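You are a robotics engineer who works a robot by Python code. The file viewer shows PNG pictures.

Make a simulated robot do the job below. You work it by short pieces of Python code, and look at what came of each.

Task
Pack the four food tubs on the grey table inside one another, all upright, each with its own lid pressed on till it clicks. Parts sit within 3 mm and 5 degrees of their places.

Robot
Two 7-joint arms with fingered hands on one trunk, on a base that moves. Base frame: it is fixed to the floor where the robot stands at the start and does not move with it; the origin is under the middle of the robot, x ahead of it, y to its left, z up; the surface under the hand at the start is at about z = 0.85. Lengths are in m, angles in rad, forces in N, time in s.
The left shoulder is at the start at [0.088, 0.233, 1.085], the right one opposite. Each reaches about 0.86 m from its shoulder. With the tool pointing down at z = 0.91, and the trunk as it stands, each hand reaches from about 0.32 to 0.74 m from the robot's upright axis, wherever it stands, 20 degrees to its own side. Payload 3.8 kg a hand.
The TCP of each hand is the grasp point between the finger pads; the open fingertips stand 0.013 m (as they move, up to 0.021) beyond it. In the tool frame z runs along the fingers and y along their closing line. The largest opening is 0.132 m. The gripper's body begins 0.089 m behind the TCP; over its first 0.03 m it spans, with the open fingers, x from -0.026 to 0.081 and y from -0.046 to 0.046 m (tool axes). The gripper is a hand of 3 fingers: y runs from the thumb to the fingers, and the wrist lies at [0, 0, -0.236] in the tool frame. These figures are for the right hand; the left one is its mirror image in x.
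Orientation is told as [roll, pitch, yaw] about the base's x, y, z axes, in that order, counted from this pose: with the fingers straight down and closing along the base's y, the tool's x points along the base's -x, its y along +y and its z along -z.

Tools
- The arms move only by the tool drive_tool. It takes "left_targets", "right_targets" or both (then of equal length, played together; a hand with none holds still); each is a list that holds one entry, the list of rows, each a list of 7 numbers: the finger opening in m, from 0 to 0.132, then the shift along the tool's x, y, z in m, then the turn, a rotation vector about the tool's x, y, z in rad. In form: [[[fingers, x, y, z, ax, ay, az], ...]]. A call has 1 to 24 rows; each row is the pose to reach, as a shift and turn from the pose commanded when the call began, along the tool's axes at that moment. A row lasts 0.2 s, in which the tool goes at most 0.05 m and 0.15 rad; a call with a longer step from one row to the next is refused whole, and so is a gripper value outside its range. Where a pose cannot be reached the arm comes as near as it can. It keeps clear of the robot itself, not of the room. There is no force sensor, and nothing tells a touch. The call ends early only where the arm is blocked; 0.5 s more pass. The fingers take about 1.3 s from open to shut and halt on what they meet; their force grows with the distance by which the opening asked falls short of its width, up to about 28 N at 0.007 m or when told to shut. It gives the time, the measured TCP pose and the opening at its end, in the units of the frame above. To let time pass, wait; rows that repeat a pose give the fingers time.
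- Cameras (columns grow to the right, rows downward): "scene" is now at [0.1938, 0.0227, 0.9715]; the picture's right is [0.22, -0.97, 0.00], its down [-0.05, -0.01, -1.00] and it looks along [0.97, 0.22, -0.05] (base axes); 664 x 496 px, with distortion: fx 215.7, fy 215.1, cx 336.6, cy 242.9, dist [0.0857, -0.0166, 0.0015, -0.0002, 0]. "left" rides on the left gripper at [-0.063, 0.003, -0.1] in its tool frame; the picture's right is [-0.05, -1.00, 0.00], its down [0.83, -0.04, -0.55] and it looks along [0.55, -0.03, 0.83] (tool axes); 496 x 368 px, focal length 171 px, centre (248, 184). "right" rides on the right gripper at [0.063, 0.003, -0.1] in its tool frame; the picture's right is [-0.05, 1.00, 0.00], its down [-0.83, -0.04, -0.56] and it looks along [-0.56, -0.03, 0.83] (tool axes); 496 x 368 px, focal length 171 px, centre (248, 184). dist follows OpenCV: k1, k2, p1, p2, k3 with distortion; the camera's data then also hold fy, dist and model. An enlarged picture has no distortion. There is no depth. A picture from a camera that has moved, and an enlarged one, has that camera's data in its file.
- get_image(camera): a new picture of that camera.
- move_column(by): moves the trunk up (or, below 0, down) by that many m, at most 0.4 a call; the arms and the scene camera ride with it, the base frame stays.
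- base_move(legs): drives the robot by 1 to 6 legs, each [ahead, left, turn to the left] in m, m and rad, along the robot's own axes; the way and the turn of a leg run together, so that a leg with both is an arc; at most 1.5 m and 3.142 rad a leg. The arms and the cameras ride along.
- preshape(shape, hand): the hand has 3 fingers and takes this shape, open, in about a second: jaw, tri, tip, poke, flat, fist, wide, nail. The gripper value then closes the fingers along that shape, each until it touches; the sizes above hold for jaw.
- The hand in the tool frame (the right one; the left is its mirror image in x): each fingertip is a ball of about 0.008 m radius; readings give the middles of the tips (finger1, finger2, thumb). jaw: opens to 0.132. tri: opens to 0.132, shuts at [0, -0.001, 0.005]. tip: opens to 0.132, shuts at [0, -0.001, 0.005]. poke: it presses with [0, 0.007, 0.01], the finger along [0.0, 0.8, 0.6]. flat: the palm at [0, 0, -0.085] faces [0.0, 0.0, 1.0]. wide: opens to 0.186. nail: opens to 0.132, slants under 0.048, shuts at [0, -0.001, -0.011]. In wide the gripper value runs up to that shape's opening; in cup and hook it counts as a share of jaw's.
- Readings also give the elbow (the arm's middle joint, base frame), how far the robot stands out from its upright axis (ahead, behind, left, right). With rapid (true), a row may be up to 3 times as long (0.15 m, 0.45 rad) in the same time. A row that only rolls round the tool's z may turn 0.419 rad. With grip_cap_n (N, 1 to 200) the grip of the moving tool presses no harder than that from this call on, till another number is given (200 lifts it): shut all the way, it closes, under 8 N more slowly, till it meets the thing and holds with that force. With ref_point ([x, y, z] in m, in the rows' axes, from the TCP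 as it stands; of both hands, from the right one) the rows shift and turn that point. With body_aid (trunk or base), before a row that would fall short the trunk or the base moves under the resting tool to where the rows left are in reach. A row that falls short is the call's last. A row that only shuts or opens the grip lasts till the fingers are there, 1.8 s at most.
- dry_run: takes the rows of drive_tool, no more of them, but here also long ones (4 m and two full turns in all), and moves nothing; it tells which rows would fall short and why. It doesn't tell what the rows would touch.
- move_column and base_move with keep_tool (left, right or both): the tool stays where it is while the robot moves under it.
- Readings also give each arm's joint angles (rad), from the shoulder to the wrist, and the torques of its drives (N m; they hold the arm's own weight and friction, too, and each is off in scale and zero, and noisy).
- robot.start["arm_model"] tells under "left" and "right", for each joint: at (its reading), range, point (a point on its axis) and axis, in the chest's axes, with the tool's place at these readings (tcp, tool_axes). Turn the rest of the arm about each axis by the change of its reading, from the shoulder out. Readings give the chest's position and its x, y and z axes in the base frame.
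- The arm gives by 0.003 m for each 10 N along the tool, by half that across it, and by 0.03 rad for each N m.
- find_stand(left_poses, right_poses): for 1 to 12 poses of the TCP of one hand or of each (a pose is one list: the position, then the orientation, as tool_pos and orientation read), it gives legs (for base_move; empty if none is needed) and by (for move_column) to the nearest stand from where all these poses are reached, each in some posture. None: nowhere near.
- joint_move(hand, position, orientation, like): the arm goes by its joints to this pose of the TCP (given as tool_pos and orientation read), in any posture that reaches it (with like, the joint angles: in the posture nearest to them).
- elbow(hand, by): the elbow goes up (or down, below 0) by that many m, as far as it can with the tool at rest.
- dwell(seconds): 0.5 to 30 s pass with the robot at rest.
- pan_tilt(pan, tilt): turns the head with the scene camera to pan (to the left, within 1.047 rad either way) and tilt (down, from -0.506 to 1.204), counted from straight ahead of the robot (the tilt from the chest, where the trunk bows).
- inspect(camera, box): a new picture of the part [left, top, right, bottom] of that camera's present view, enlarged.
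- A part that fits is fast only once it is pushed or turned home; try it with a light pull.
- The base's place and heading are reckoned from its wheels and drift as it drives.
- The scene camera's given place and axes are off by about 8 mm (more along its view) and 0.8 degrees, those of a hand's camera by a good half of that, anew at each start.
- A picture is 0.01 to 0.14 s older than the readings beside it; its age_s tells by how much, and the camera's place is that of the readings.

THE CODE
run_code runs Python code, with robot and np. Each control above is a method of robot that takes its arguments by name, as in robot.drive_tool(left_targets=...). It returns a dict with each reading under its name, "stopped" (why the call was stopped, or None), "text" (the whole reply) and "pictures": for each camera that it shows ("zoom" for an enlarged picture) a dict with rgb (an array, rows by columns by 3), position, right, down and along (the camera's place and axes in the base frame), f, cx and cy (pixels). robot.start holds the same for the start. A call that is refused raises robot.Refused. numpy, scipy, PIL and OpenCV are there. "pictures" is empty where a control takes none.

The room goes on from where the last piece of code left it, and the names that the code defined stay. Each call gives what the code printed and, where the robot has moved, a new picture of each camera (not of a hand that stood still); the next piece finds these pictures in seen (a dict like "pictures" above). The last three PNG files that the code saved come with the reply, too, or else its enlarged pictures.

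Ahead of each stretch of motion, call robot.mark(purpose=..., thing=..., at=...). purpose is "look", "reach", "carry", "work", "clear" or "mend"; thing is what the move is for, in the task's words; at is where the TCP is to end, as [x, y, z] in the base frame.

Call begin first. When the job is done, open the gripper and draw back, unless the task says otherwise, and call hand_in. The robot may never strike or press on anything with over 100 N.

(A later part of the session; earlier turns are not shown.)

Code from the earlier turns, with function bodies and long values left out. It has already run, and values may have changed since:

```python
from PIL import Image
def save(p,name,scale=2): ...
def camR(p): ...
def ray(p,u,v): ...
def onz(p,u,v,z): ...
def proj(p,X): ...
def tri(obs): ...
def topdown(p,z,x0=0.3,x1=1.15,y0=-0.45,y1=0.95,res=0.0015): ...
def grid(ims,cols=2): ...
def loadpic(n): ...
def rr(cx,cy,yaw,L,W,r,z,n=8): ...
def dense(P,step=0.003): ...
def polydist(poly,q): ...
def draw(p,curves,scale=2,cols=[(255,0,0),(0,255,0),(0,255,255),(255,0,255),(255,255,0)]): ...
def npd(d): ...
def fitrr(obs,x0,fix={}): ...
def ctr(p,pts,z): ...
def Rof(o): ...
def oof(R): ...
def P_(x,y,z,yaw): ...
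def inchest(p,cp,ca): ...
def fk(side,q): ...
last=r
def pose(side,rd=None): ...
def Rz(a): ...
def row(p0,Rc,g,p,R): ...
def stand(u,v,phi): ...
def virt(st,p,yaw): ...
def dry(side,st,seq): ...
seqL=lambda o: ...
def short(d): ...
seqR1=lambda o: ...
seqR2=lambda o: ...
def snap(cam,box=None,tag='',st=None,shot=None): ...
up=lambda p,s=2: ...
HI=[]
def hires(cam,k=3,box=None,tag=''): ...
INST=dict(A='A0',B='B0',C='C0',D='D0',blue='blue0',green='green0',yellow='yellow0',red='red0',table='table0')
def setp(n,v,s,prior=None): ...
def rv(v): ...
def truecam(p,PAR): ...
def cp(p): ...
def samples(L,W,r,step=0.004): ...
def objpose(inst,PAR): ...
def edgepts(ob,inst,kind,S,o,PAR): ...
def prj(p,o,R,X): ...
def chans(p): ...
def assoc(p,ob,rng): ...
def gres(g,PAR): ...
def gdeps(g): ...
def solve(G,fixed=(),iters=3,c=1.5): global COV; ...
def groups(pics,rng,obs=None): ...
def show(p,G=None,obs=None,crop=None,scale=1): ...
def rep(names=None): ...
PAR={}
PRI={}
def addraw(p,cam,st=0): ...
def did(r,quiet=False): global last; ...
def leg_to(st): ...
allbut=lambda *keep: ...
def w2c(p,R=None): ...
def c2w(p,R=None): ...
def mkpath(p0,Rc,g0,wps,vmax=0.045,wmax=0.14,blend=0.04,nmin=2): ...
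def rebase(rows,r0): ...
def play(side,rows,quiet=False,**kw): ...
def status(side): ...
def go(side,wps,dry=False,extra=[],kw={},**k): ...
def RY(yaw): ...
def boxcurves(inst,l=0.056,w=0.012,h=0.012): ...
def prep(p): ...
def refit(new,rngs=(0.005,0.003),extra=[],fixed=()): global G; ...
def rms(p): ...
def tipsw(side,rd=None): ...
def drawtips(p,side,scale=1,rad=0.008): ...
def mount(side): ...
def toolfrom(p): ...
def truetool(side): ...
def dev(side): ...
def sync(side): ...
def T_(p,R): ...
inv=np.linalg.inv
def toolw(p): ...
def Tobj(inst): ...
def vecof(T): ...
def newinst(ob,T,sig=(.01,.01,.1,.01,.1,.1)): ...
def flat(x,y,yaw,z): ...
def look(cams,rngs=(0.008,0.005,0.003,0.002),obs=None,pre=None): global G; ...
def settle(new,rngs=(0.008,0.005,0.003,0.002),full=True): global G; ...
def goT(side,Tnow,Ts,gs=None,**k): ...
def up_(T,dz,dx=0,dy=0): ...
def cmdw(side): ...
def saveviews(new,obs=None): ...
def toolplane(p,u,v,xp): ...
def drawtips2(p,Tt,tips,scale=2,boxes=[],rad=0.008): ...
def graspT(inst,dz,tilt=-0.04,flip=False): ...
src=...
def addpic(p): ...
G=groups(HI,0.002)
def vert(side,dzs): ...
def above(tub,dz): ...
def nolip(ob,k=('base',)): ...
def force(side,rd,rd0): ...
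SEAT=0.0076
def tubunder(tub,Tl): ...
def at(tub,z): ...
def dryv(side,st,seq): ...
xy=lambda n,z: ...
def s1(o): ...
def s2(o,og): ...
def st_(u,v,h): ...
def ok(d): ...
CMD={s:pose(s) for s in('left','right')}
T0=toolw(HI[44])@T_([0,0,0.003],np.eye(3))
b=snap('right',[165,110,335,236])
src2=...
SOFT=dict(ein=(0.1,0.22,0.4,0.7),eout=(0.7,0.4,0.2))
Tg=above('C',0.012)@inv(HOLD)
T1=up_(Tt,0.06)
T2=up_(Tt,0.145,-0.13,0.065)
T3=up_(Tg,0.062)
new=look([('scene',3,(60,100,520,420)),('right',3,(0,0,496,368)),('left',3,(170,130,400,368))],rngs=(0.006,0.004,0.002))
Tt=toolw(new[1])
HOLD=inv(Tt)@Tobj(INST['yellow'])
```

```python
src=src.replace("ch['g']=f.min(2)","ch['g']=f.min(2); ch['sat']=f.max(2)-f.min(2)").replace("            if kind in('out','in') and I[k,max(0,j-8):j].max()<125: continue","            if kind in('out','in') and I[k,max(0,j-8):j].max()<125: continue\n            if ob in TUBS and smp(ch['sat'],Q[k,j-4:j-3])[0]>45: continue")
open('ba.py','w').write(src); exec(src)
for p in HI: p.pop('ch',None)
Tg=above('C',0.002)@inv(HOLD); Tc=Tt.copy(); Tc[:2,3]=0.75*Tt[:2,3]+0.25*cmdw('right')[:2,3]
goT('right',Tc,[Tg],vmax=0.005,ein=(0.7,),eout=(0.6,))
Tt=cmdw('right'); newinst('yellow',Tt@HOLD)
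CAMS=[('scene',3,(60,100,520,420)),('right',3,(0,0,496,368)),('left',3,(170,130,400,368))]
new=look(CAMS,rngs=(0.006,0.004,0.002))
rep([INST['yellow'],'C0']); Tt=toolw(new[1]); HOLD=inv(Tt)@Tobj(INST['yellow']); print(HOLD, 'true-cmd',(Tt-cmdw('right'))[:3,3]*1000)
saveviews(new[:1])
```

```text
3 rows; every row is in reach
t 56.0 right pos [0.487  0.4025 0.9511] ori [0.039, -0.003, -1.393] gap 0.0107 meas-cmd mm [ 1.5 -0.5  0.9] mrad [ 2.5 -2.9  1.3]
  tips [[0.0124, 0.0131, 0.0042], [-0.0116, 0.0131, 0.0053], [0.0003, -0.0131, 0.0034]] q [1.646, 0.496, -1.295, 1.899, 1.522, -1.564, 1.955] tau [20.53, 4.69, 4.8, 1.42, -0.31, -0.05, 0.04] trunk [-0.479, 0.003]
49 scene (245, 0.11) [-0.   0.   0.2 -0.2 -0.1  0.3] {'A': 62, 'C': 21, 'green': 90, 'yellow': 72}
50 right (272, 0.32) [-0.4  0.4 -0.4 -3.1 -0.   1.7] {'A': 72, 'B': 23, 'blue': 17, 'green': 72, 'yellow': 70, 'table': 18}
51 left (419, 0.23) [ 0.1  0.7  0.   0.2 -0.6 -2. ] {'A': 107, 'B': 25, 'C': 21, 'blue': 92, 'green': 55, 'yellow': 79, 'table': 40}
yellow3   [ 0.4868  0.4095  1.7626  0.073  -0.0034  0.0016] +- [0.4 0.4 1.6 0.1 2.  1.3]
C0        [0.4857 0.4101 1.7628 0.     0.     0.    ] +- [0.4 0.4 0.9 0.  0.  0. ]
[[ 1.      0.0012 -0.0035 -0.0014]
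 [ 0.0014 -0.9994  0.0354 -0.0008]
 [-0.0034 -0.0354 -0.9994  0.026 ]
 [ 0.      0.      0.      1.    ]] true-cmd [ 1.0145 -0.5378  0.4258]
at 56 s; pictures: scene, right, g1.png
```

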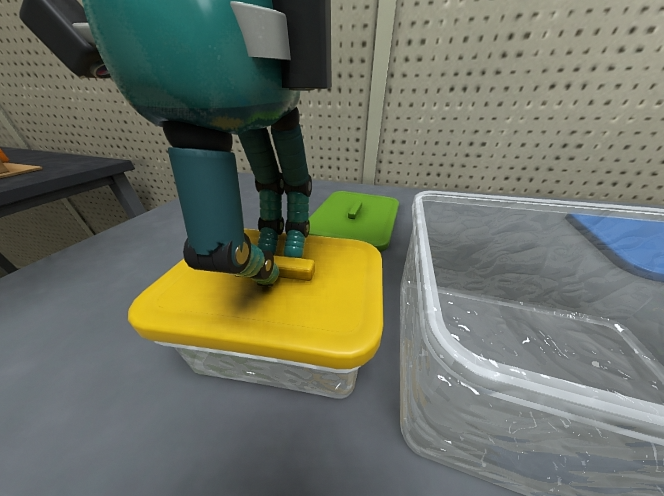

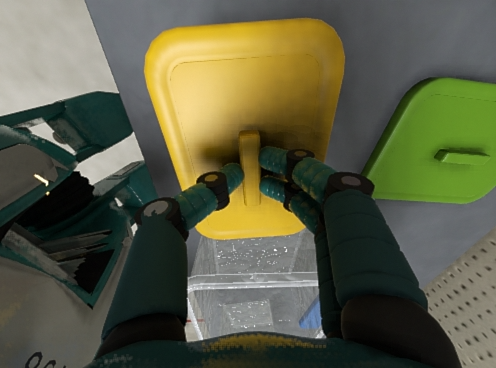

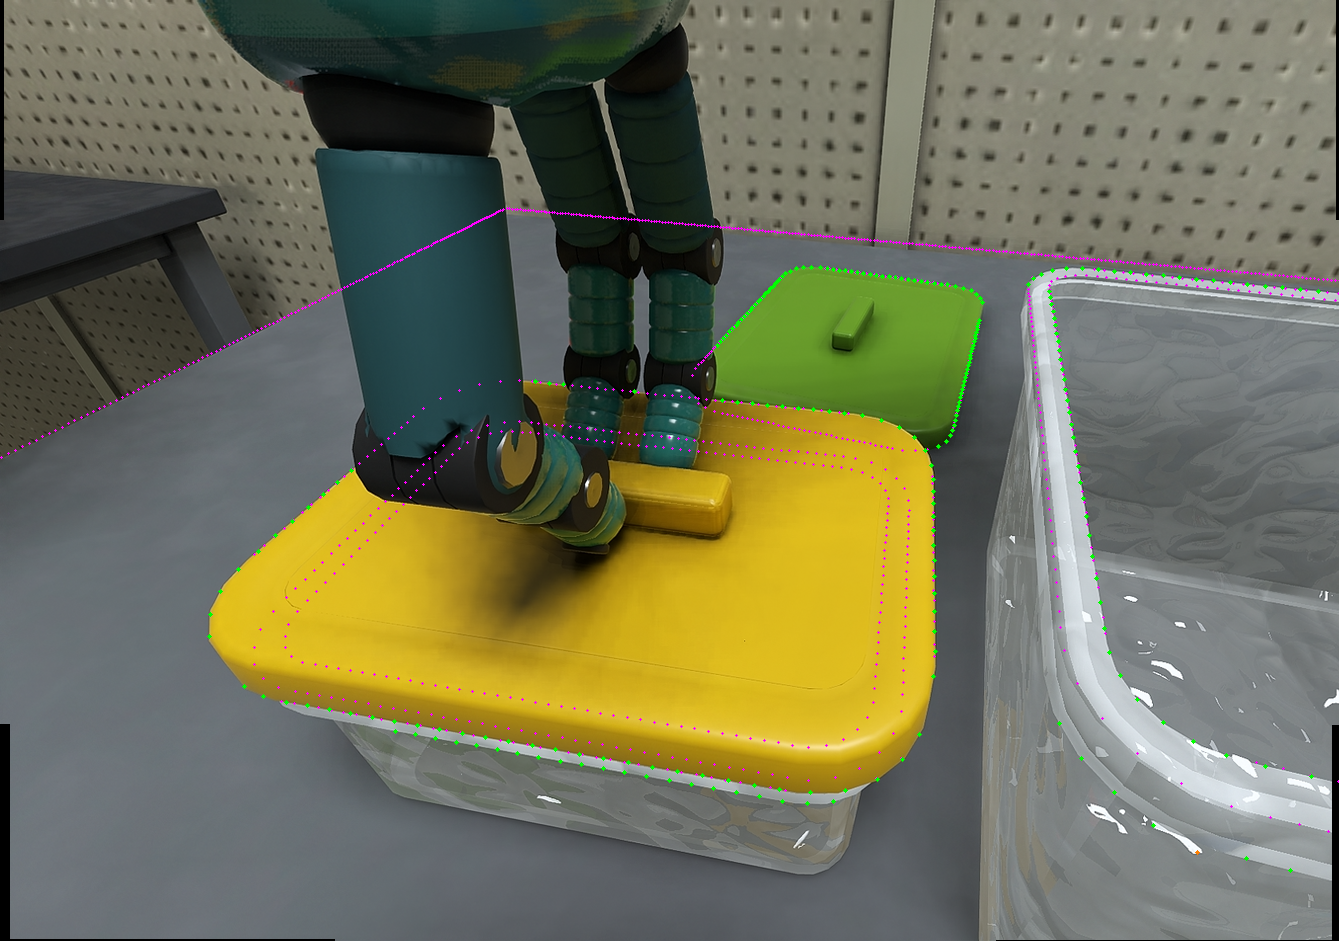

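```python
Tg=above('C',-SEAT)@inv(HOLD)
robot.mark(purpose="work",thing="press the yellow lid onto the third tub",at=list(map(float,w2c(Tg[:3,3]))))
Tc=Tt.copy(); Tc[:2,3]=0.75*Tt[:2,3]+0.25*cmdw('right')[:2,3]
CMD['right']=w2c(Tc[:3,3],Tc[:3,:3]); p0,Rc=CMD['right']; base_rd=last
play('right',[row(p0,Rc,0,*w2c(up_(Tg,dz)[:3,3],Tg[:3,:3])) for dz in(0.0075,0.004,0.0,-0.004)])
newinst('yellow',above('C',-SEAT+0.001))
new=look(CAMS,rngs=(0.006,0.004,0.002),pre=nolip('C',('base',)))
rep([INST['yellow'],'C0','dC']); Tt=toolw(new[1]); print(inv(Tt)@Tobj(INST['yellow']), 'true-cmd',(Tt-cmdw('right'))[:3,3]*1000); print(force('right',last,base_rd))
saveviews(new[:1])
```

```text
t 57.1 right pos [0.4845 0.4021 0.9411] ori [0.038, -0.002, -1.393] gap 0.0113 meas-cmd mm [-1.  -0.9  4.5] mrad [ 1.9 -2.3  0.8]
  tips [[0.012, 0.0136, 0.0058], [-0.0116, 0.0131, 0.0053], [0.0004, -0.0122, 0.0033]] q [1.63, 0.487, -1.309, 1.894, 1.503, -1.552, 1.955] tau [14.63, 2.87, 2.4, 0.43, -0.39, 0.32, 0.06] trunk [-0.479, 0.003]
52 scene (233, 0.13) [-0.1  0.   0.2 -0.1 -0.1  0.3] {'A': 62, 'green': 100, 'yellow': 71}
53 right (240, 0.28) [ 0.4 -0.9  0.4 -1.   1.5  1.2] {'A': 58, 'B': 13, 'blue': 19, 'green': 66, 'yellow': 70, 'table': 14}
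54 left (405, 0.27) [-0.8  0.6 -0.3 -1.7 -0.6 -1.3] {'A': 106, 'B': 26, 'blue': 96, 'green': 55, 'yellow': 82, 'table': 40}
yellow4   [ 0.4859  0.4102  1.762   0.0645 -0.0028  0.0006] +- [0.4 0.4 1.6 0.1 2.1 1.3]
C0        [0.4857 0.4101 1.7627 0.     0.     0.    ] +- [0.4 0.4 0.9 0.  0.  0. ]
dC        [0.157  0.1071 0.0209 0.0706] +- [0.1 0.1 0.1 0.1]
[[ 1.      0.0017 -0.0018 -0.0013]
 [ 0.0017 -0.9994  0.0356 -0.0003]
 [-0.0017 -0.0356 -0.9994  0.0255]
 [ 0.      0.      0.      1.    ]] true-cmd [-0.3968 -0.0847  5.0255]
(array([ 0.4386, -4.2306, 15.4443]), np.float64(13.21119523742147))
at 57 s; pictures: scene, right, g1.png
```

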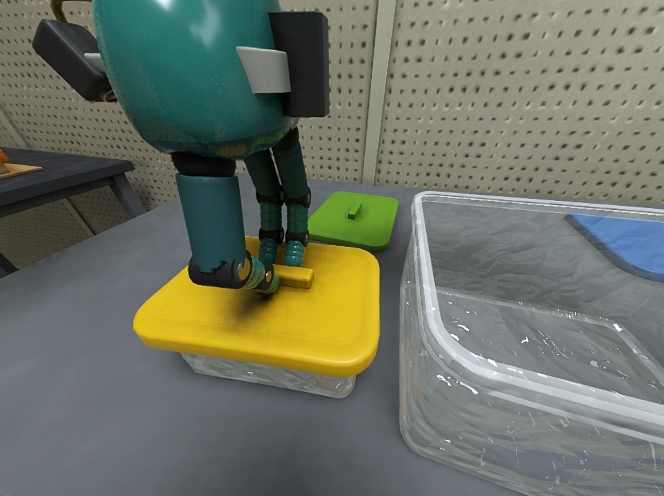

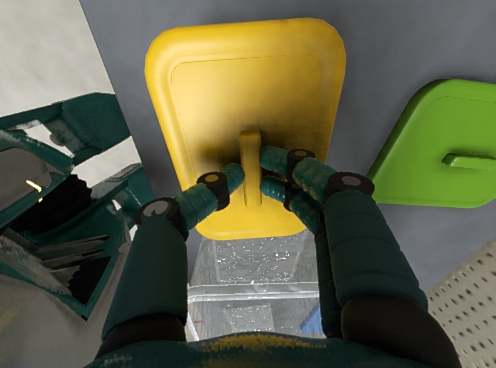

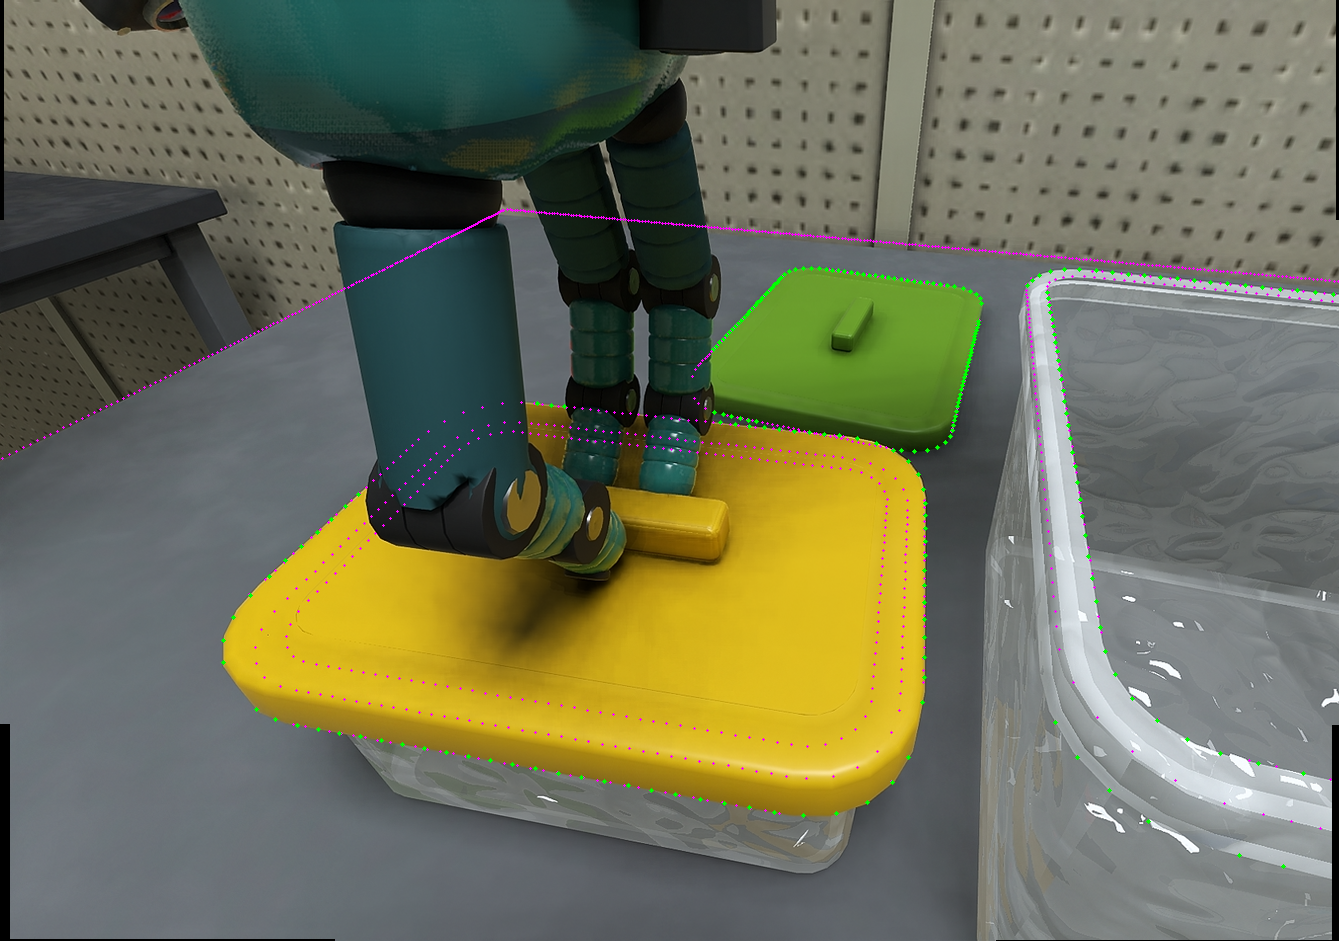

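```python
play('right',vert('right',[-0.0035,-0.007]))
newinst('yellow',above('C',-SEAT))
new=look(CAMS,rngs=(0.004,0.002),pre=nolip('C',('base',)))
rep([INST['yellow'],'dC']); Tt=toolw(new[1]); print(inv(Tt)@Tobj(INST['yellow']), 'true-cmd',(Tt-cmdw('right'))[:3,3]*1000); print(force('right',last,base_rd))
saveviews(new[:1])
```

```text
t 57.6 right pos [0.4838 0.4029 0.9398] ori [0.036, 0.0, -1.392] gap 0.0125 meas-cmd mm [-1.7 -0.1 10.2] mrad [3.5 0.1 1.8]
  tips [[0.012, 0.0136, 0.0058], [-0.0115, 0.0141, 0.0051], [0.0, -0.0118, 0.0035]] q [1.625, 0.485, -1.309, 1.892, 1.499, -1.55, 1.951] tau [9.15, 1.65, -0.92, -0.11, -1.33, 0.99, -0.03] trunk [-0.479, 0.003]
55 scene (241, 0.12) [-0.1  0.   0.3 -0.  -0.1  0.3] {'A': 63, 'C': 3, 'green': 104, 'yellow': 71}
56 right (238, 0.26) [ 0.2 -1.2  0.2 -0.6  0.5 -0.4] {'A': 57, 'B': 13, 'blue': 21, 'green': 66, 'yellow': 70, 'table': 11}
57 left (404, 0.31) [-0.8  0.5 -0.1 -1.8 -0.7 -1.4] {'A': 109, 'B': 27, 'blue': 91, 'green': 55, 'yellow': 81, 'table': 41}
yellow5   [ 0.4855  0.4102  1.7617  0.0635 -0.0022  0.0004] +- [0.4 0.4 1.6 0.1 2.1 1.3]
dC        [0.157  0.1071 0.0209 0.0706] +- [0.1 0.1 0.1 0.1]
[[ 1.      0.0028 -0.0008 -0.0014]
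 [ 0.0028 -0.9994  0.034   0.0002]
 [-0.0007 -0.034  -0.9994  0.0251]
 [ 0.      0.      0.      1.    ]] true-cmd [-1.174  -0.1852 10.4855]
(array([-0.2046, -8.3441, 31.5469]), np.float64(26.870793772360898))
at 58 s; pictures: scene, g1.png
```

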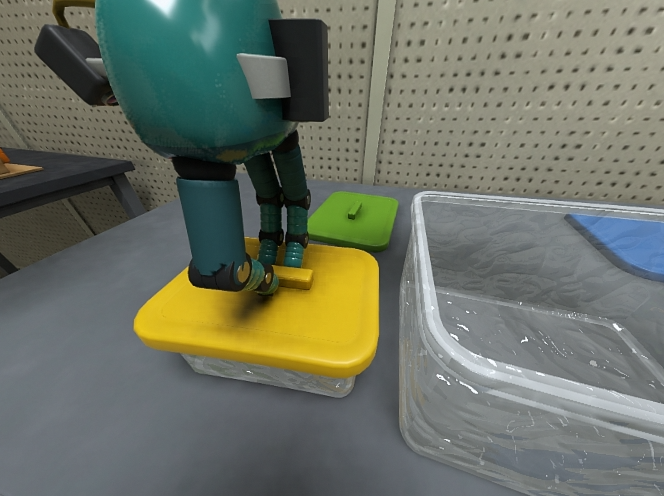

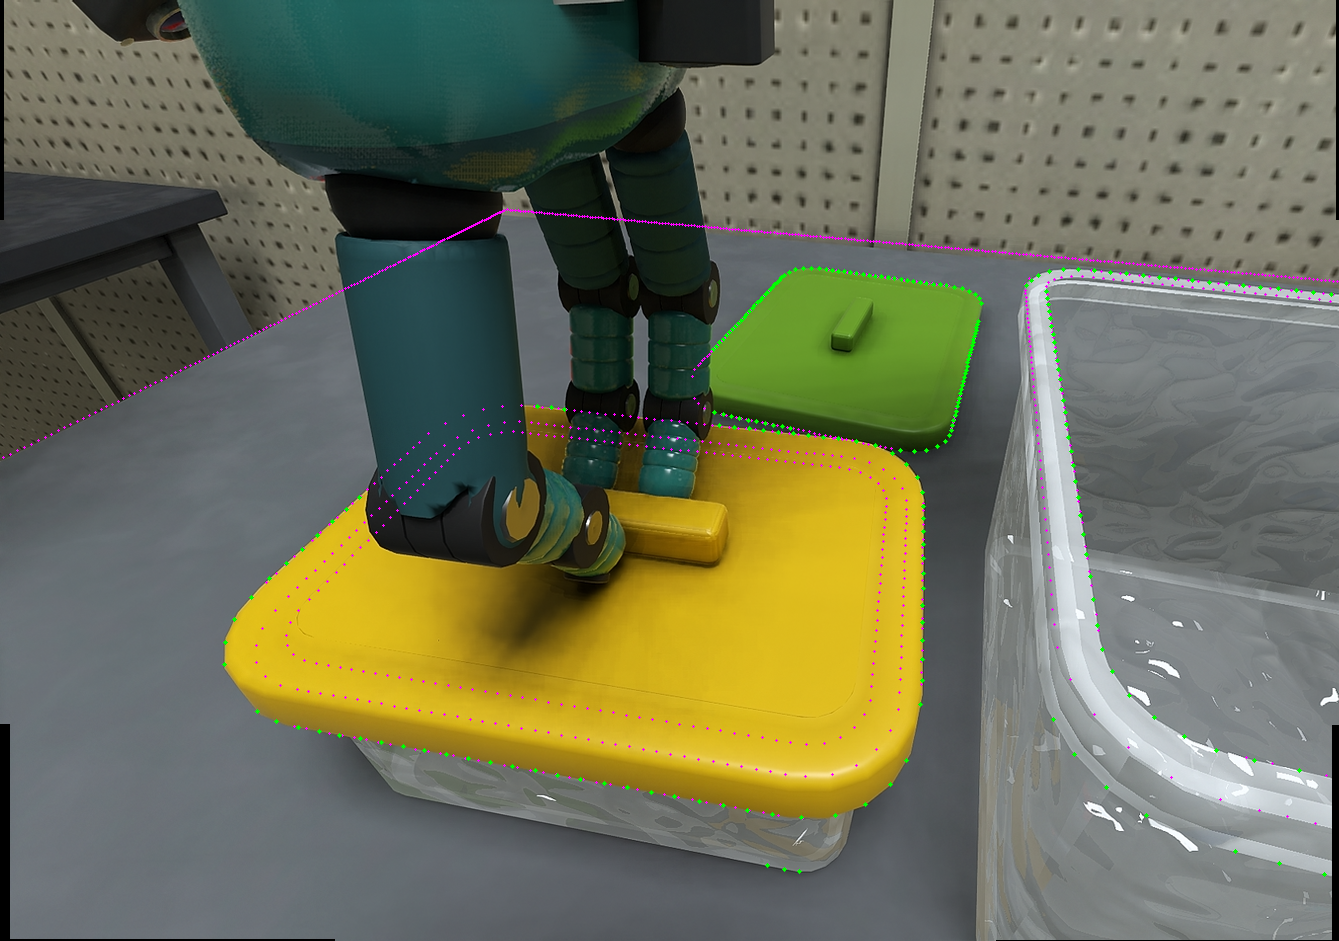

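```python
for n in('red5','red6','red7'): print(n,PAR['dD'][3]-PAR[n][3])
play('right',vert('right',[-0.003]))
newinst('yellow',Tobj(INST['yellow']))
new=look(CAMS,rngs=(0.004,0.002),pre=nolip('C',('base',)))
rep([INST['yellow'],'dC']); Tt=toolw(new[1]); print('true-cmd',(Tt-cmdw('right'))[:3,3]*1000); print(force('right',last,base_rd))
saveviews(new[2:])
```

```text
red5 0.006213659569972739
red6 0.007524942070720637
red7 0.007634316463992118
t 58.0 right pos [0.4838 0.4029 0.9396] ori [0.035, 0.003, -1.393] gap 0.0133 meas-cmd mm [-1.7 -0.1 13. ] mrad [6.3 1.6 0.8]
  tips [[0.012, 0.0136, 0.0058], [-0.0115, 0.0141, 0.0051], [0.0, -0.0118, 0.0035]] q [1.623, 0.487, -1.307, 1.892, 1.499, -1.548, 1.951] tau [6.1, 2.16, -2.2, 0.73, -1.07, 0.58, 0.03] trunk [-0.479, 0.003]
58 scene (242, 0.13) [-0.   0.1  0.2 -0.1 -0.1  0.3] {'A': 63, 'C': 4, 'green': 104, 'yellow': 71}
59 right (239, 0.27) [ 0.1  0.   0.1 -2.4 -0.7  1.2] {'A': 57, 'B': 11, 'blue': 21, 'green': 65, 'yellow': 71, 'table': 14}
60 left (401, 0.27) [ 0.7  0.2 -0.1 -0.8 -0.  -0.6] {'A': 108, 'B': 26, 'blue': 93, 'green': 53, 'yellow': 81, 'table': 40}
yellow6   [ 0.4855  0.4102  1.7619  0.0634 -0.002   0.0003] +- [0.4 0.4 1.6 0.1 2.1 1.3]
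dC        [0.157  0.1071 0.0209 0.0706] +- [0.1 0.1 0.1 0.1]
true-cmd [-1.1854 -0.1223 13.2229]
(array([ 0.3197, -5.1229, 35.9094]), np.float64(33.144089127790856))
at 58 s; pictures: scene, g1.png
```

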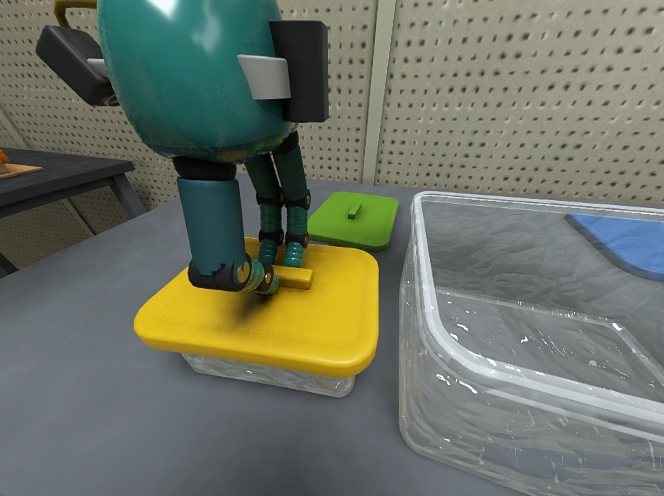

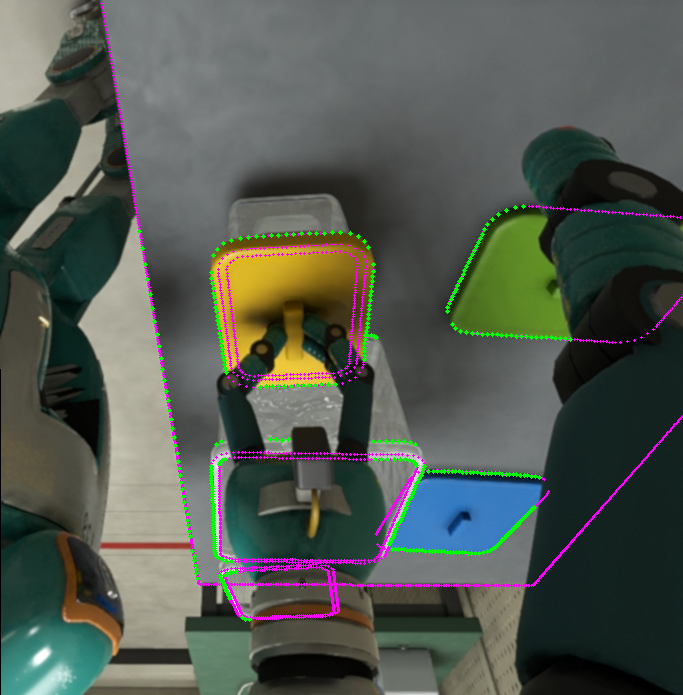

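```python
robot.mark(purpose="work",thing="light pull on the yellow lid",at=list(map(float,w2c(Tt[:3,3]+[0,0,0.012]))))
play('right',vert('right',[0.006,0.012,0.016,0.021,0.026]))
newinst('yellow',up_(Tobj(INST['yellow']),0.011)); INST['C']=None
new=look(CAMS,rngs=(0.006,0.004,0.002))
rep([INST['yellow'],'dC']); Tt=toolw(new[1]); HOLD=inv(Tt)@Tobj(INST['yellow']); print(HOLD,'true-cmd',(Tt-cmdw('right'))[:3,3]*1000); print(force('right',last,base_rd))
saveviews([new[0],new[2]])
```

```text
t 59.4 right pos [0.4854 0.4037 0.9514] ori [0.035, 0.0, -1.393] gap 0.011 meas-cmd mm [-0.1  0.7 -1.2] mrad [3.3 1.  0.8]
  tips [[0.0112, 0.0133, 0.0049], [-0.0121, 0.0137, 0.0045], [-0.0003, -0.0128, 0.0041]] q [1.644, 0.494, -1.288, 1.895, 1.525, -1.567, 1.953] tau [21.66, 4.98, 5.29, 1.52, -0.09, -0.2, 0.12] trunk [-0.479, 0.003]
61 scene (228, 0.11) [-0.   0.1  0.1 -0.1 -0.2  0.3] {'A': 61, 'green': 93, 'yellow': 74}
62 right (270, 0.27) [ 0.   0.3  0.2 -1.1 -0.   0.4] {'A': 74, 'B': 18, 'blue': 19, 'green': 72, 'yellow': 70, 'table': 17}
63 left (404, 0.23) [-0.2  0.7 -1.2  0.4 -1.4 -1. ] {'A': 106, 'B': 26, 'blue': 95, 'green': 56, 'yellow': 80, 'table': 41}
yellow7   [ 0.4858  0.4105  1.763   0.0742 -0.0057 -0.001 ] +- [0.4 0.4 1.6 0.1 2.  1.3]
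dC        [0.157  0.1071 0.0209 0.0706] +- [0.1 0.1 0.1 0.1]
[[ 1.      0.0017 -0.0037 -0.0013]
 [ 0.0018 -0.9996  0.0287 -0.0006]
 [-0.0036 -0.0287 -0.9996  0.0262]
 [ 0.      0.      0.      1.    ]] true-cmd [-0.0323  0.2454 -0.6198]
(array([ 0.0827,  1.0259, -3.1069]), np.float64(-2.5392879215032833))
at 59 s; pictures: scene, right, g1.png, g2.png
```

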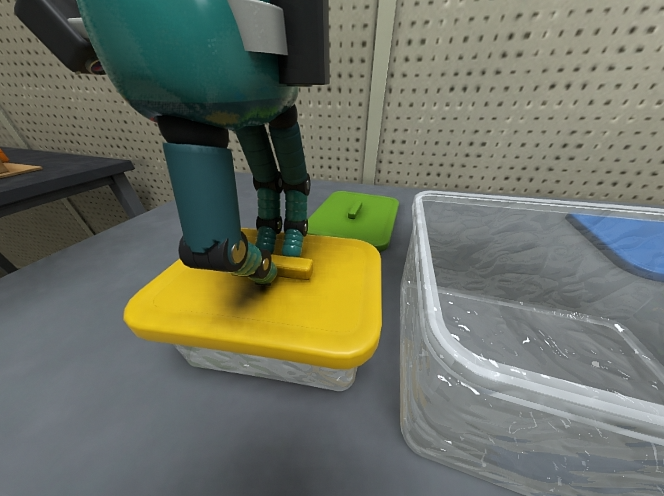

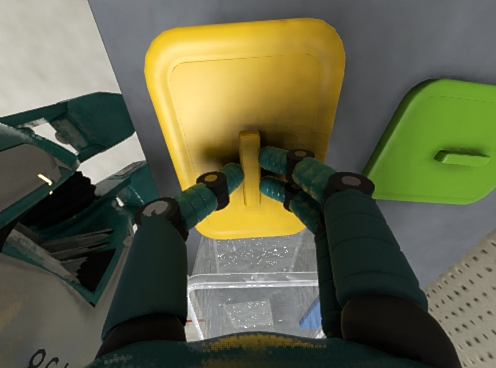

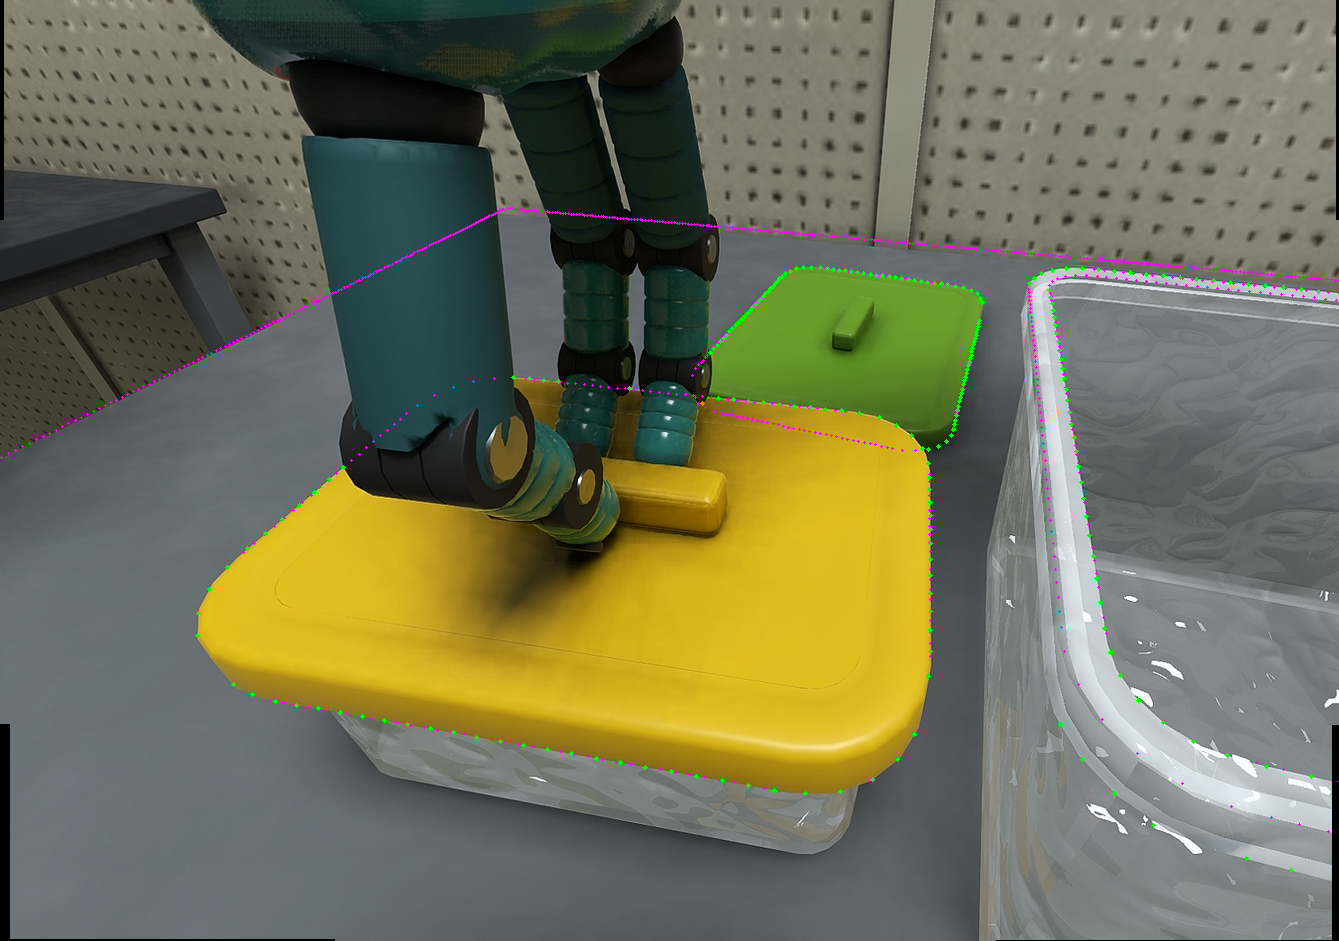

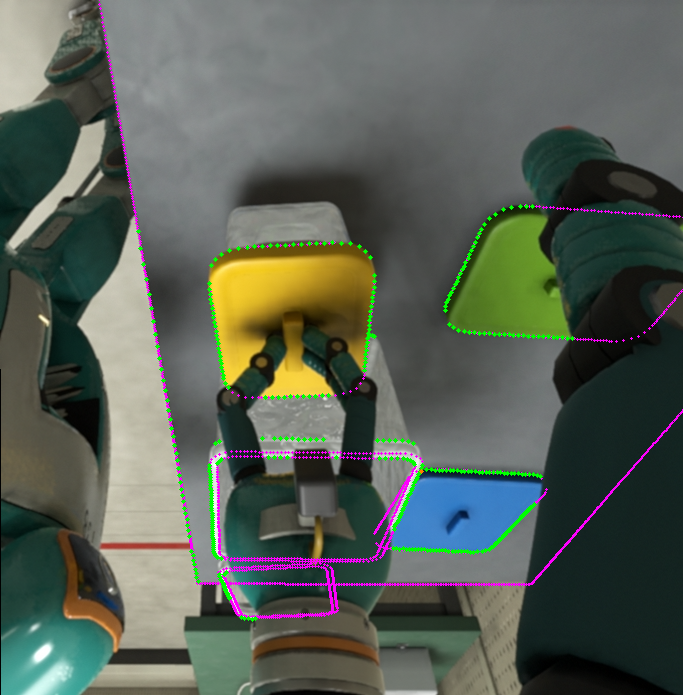

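```python
Tg=above('B',0.012)@inv(HOLD)
robot.mark(purpose="carry",thing="closed third tub into the second tub",at=list(map(float,w2c(Tg[:3,3]-[0,0,0.041]))))
did(robot.pan_tilt(pan=-0.9,tilt=0.5),True)
zc=PAR['zt'][0]+PAR['dA'][3]+0.022+0.0634+0.026
T1=Tt.copy(); T1[:3,3]=[Tt[0,3],Tt[1,3]+0.012,zc+0.004]
Tm=Tt.copy(); Tm[:3,3]=[0.55,0.19,zc]
T3=Tg.copy(); T3[2,3]=zc+0.002
goT('right',Tt,[T1,Tm,T3,Tg],vmax=0.04,blend=0.03,ein=(0.2,0.45,0.75),eout=(0.7,0.4,0.2))
Tt=cmdw('right'); newinst('yellow',Tt@HOLD)
CAMS=[('scene',3,(60,100,664,496)),('right',3,(0,0,496,368)),('left',3,(170,200,400,368))]
new=look(CAMS,rngs=(0.006,0.004,0.002))
rep([INST['yellow'],'B0','A0','dB']); Tt=toolw(new[1]); HOLD=inv(Tt)@Tobj(INST['yellow']); print(HOLD, 'true-cmd',(Tt-cmdw('right'))[:3,3]*1000)
saveviews(new[:2])
```

```text
23 rows; every row is in reach
t 65.9 right pos [ 0.5548 -0.1205  0.989 ] ori [0.03, -0.005, -1.316] gap 0.0089 meas-cmd mm [-0.1  0.1  2.6] mrad [-1.  -1.6 -2.9]
  tips [[0.0126, 0.0145, 0.006], [-0.0113, 0.0142, 0.0065], [0.0003, -0.0118, 0.0044]] q [1.208, 2.393, -1.391, 2.37, 1.848, -1.114, 0.375] tau [1.01, 5.67, 3.5, -0.75, -0.27, 0.06, 0.07] trunk [-0.479, 0.003]
64 scene (516, 0.22) [ 0.3 -0.  -0.  -0.   0.6 -0.6] {'A': 179, 'B': 144, 'blue': 60, 'green': 51, 'yellow': 82}
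65 right (225, 0.24) [ 1.2 -0.9  0.2  1.4 -1.8 -2. ] {'B': 56, 'blue': 88, 'yellow': 69, 'table': 12}
66 left (596, 0.34) [ 0.3  0.1  0.5  0.5 -0.6 -1.9] {'A': 215, 'B': 108, 'blue': 96, 'green': 51, 'yellow': 84, 'table': 42}
yellow8   [ 0.5642 -0.1124  1.8408  0.1102  0.0473  0.0043] +- [0.4 0.4 1.9 0.1 1.8 1.1]
B0        [ 0.5637 -0.1122  1.8434  0.      0.      0.    ] +- [0.4 0.4 1.  0.  0.  0. ]
A0        [0.5339 0.1977 1.676  0.     0.     0.    ] +- [0.3 0.3 0.8 0.  0.  0. ]
dB        [0.1931 0.1432 0.0215 0.0966] +- [0.2 0.1 0.2 0.1]
[[ 1.     -0.0002 -0.0012 -0.001 ]
 [-0.0001 -0.9973  0.0739 -0.001 ]
 [-0.0012 -0.0739 -0.9973  0.027 ]
 [ 0.      0.      0.      1.    ]] true-cmd [ 0.9192 -0.2515  2.3733]
at 66 s; pictures: scene, right, g1.png, g2.png
```

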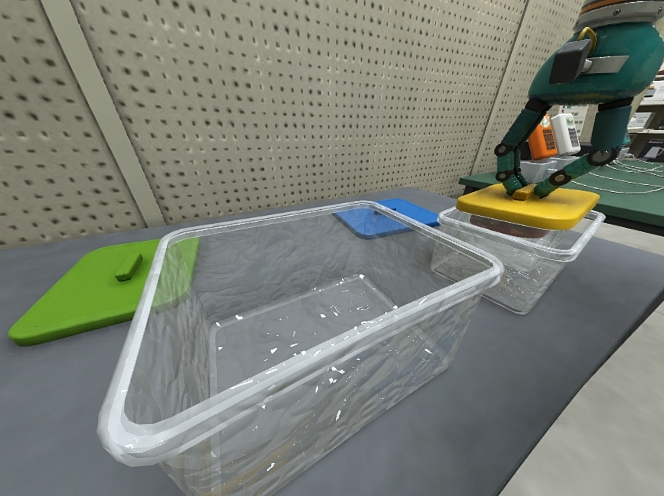

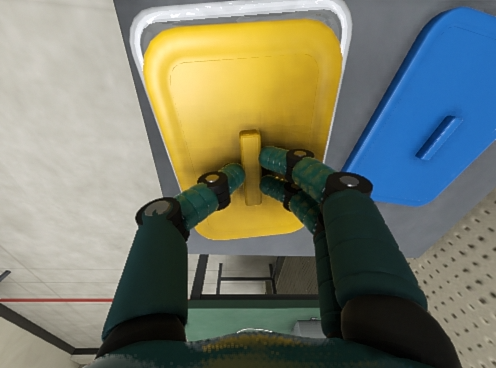

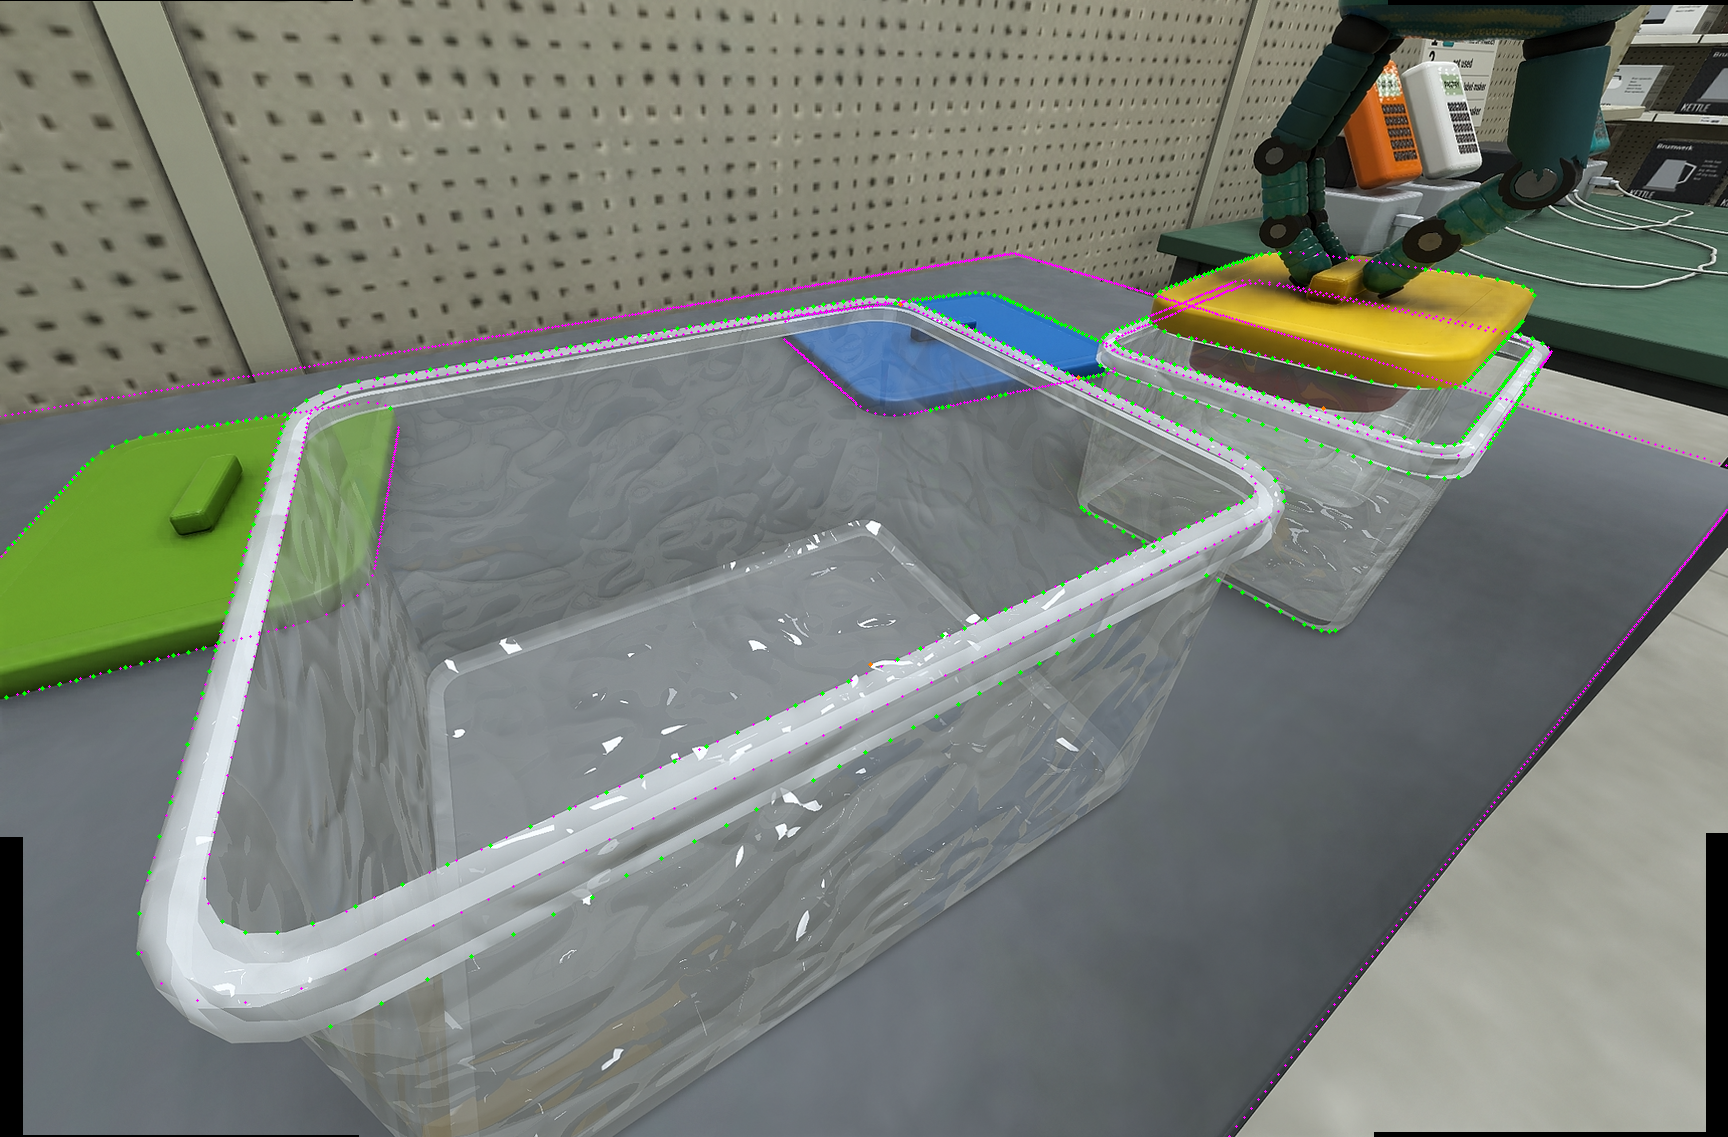

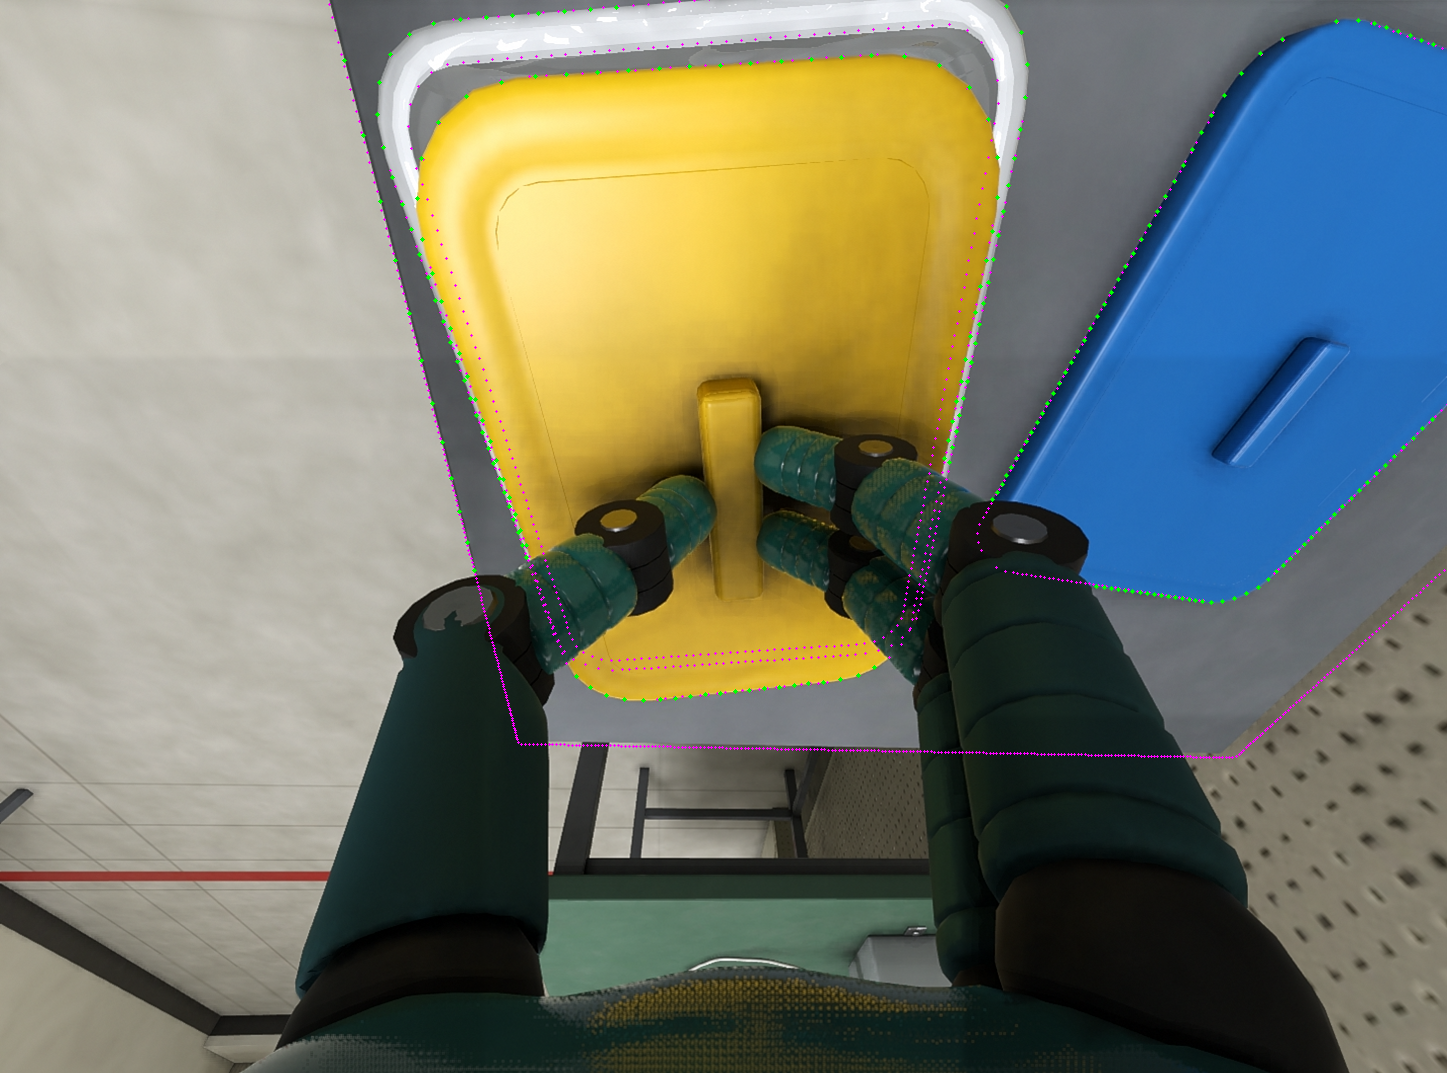

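```python
Tg=at('B',0.0705)@inv(HOLD)
goT('right',Tt,[up_(Tg,0.022),Tg],vmax=0.011,wmax=0.03,blend=0.008,ein=(0.5,),eout=(0.7,0.35))
Tt=cmdw('right'); newinst('yellow',Tt@HOLD)
new=look(CAMS,rngs=(0.006,0.004,0.002))
rep([INST['yellow'],'B0']); Tt=toolw(new[1]); HOLD=inv(Tt)@Tobj(INST['yellow']); print(HOLD, 'true-cmd',(Tt-cmdw('right'))[:3,3]*1000)
saveviews(new[1:2])
```

```text
6 rows; every row is in reach
t 67.4 right pos [ 0.5511 -0.1212  0.9468] ori [0.075, -0.002, -1.31] gap 0.0089 meas-cmd mm [-3.  -0.1 -2.3] mrad [-0.5 -1.2  4.6]
  tips [[0.0126, 0.0145, 0.006], [-0.0113, 0.0142, 0.0065], [0.0003, -0.0118, 0.0044]] q [1.15, 2.37, -1.506, 2.41, 1.707, -0.927, 0.421] tau [0.71, 6.24, 3.09, 0.04, -0.32, 0.17, 0.1] trunk [-0.479, 0.003]
67 scene (527, 0.2) [ 0.3  0.1 -0.1  0.1  0.5 -0.5] {'A': 179, 'B': 168, 'blue': 64, 'green': 50, 'yellow': 66}
68 right (210, 0.19) [ 1.2  0.5  0.2  0.6 -1.2 -1.3] {'B': 62, 'blue': 72, 'yellow': 69, 'table': 7}
69 left (556, 0.33) [ 0.5 -0.1  0.4  0.2 -1.  -1.8] {'A': 216, 'B': 109, 'blue': 95, 'green': 51, 'yellow': 44, 'table': 41}
yellow9   [ 0.562  -0.1115  1.8468  0.0697  0.0057 -0.0019] +- [0.4 0.4 2.  0.1 2.3 1.2]
B0        [ 0.5636 -0.1121  1.8433  0.      0.      0.    ] +- [0.4 0.4 0.9 0.  0.  0. ]
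[[ 1.      0.0002 -0.0006 -0.0011]
 [ 0.0002 -0.9969  0.0785 -0.0009]
 [-0.0006 -0.0785 -0.9969  0.0272]
 [ 0.      0.      0.      1.    ]] true-cmd [-1.7883  0.7404 -0.6585]
at 67 s; pictures: scene, right, g1.png
```

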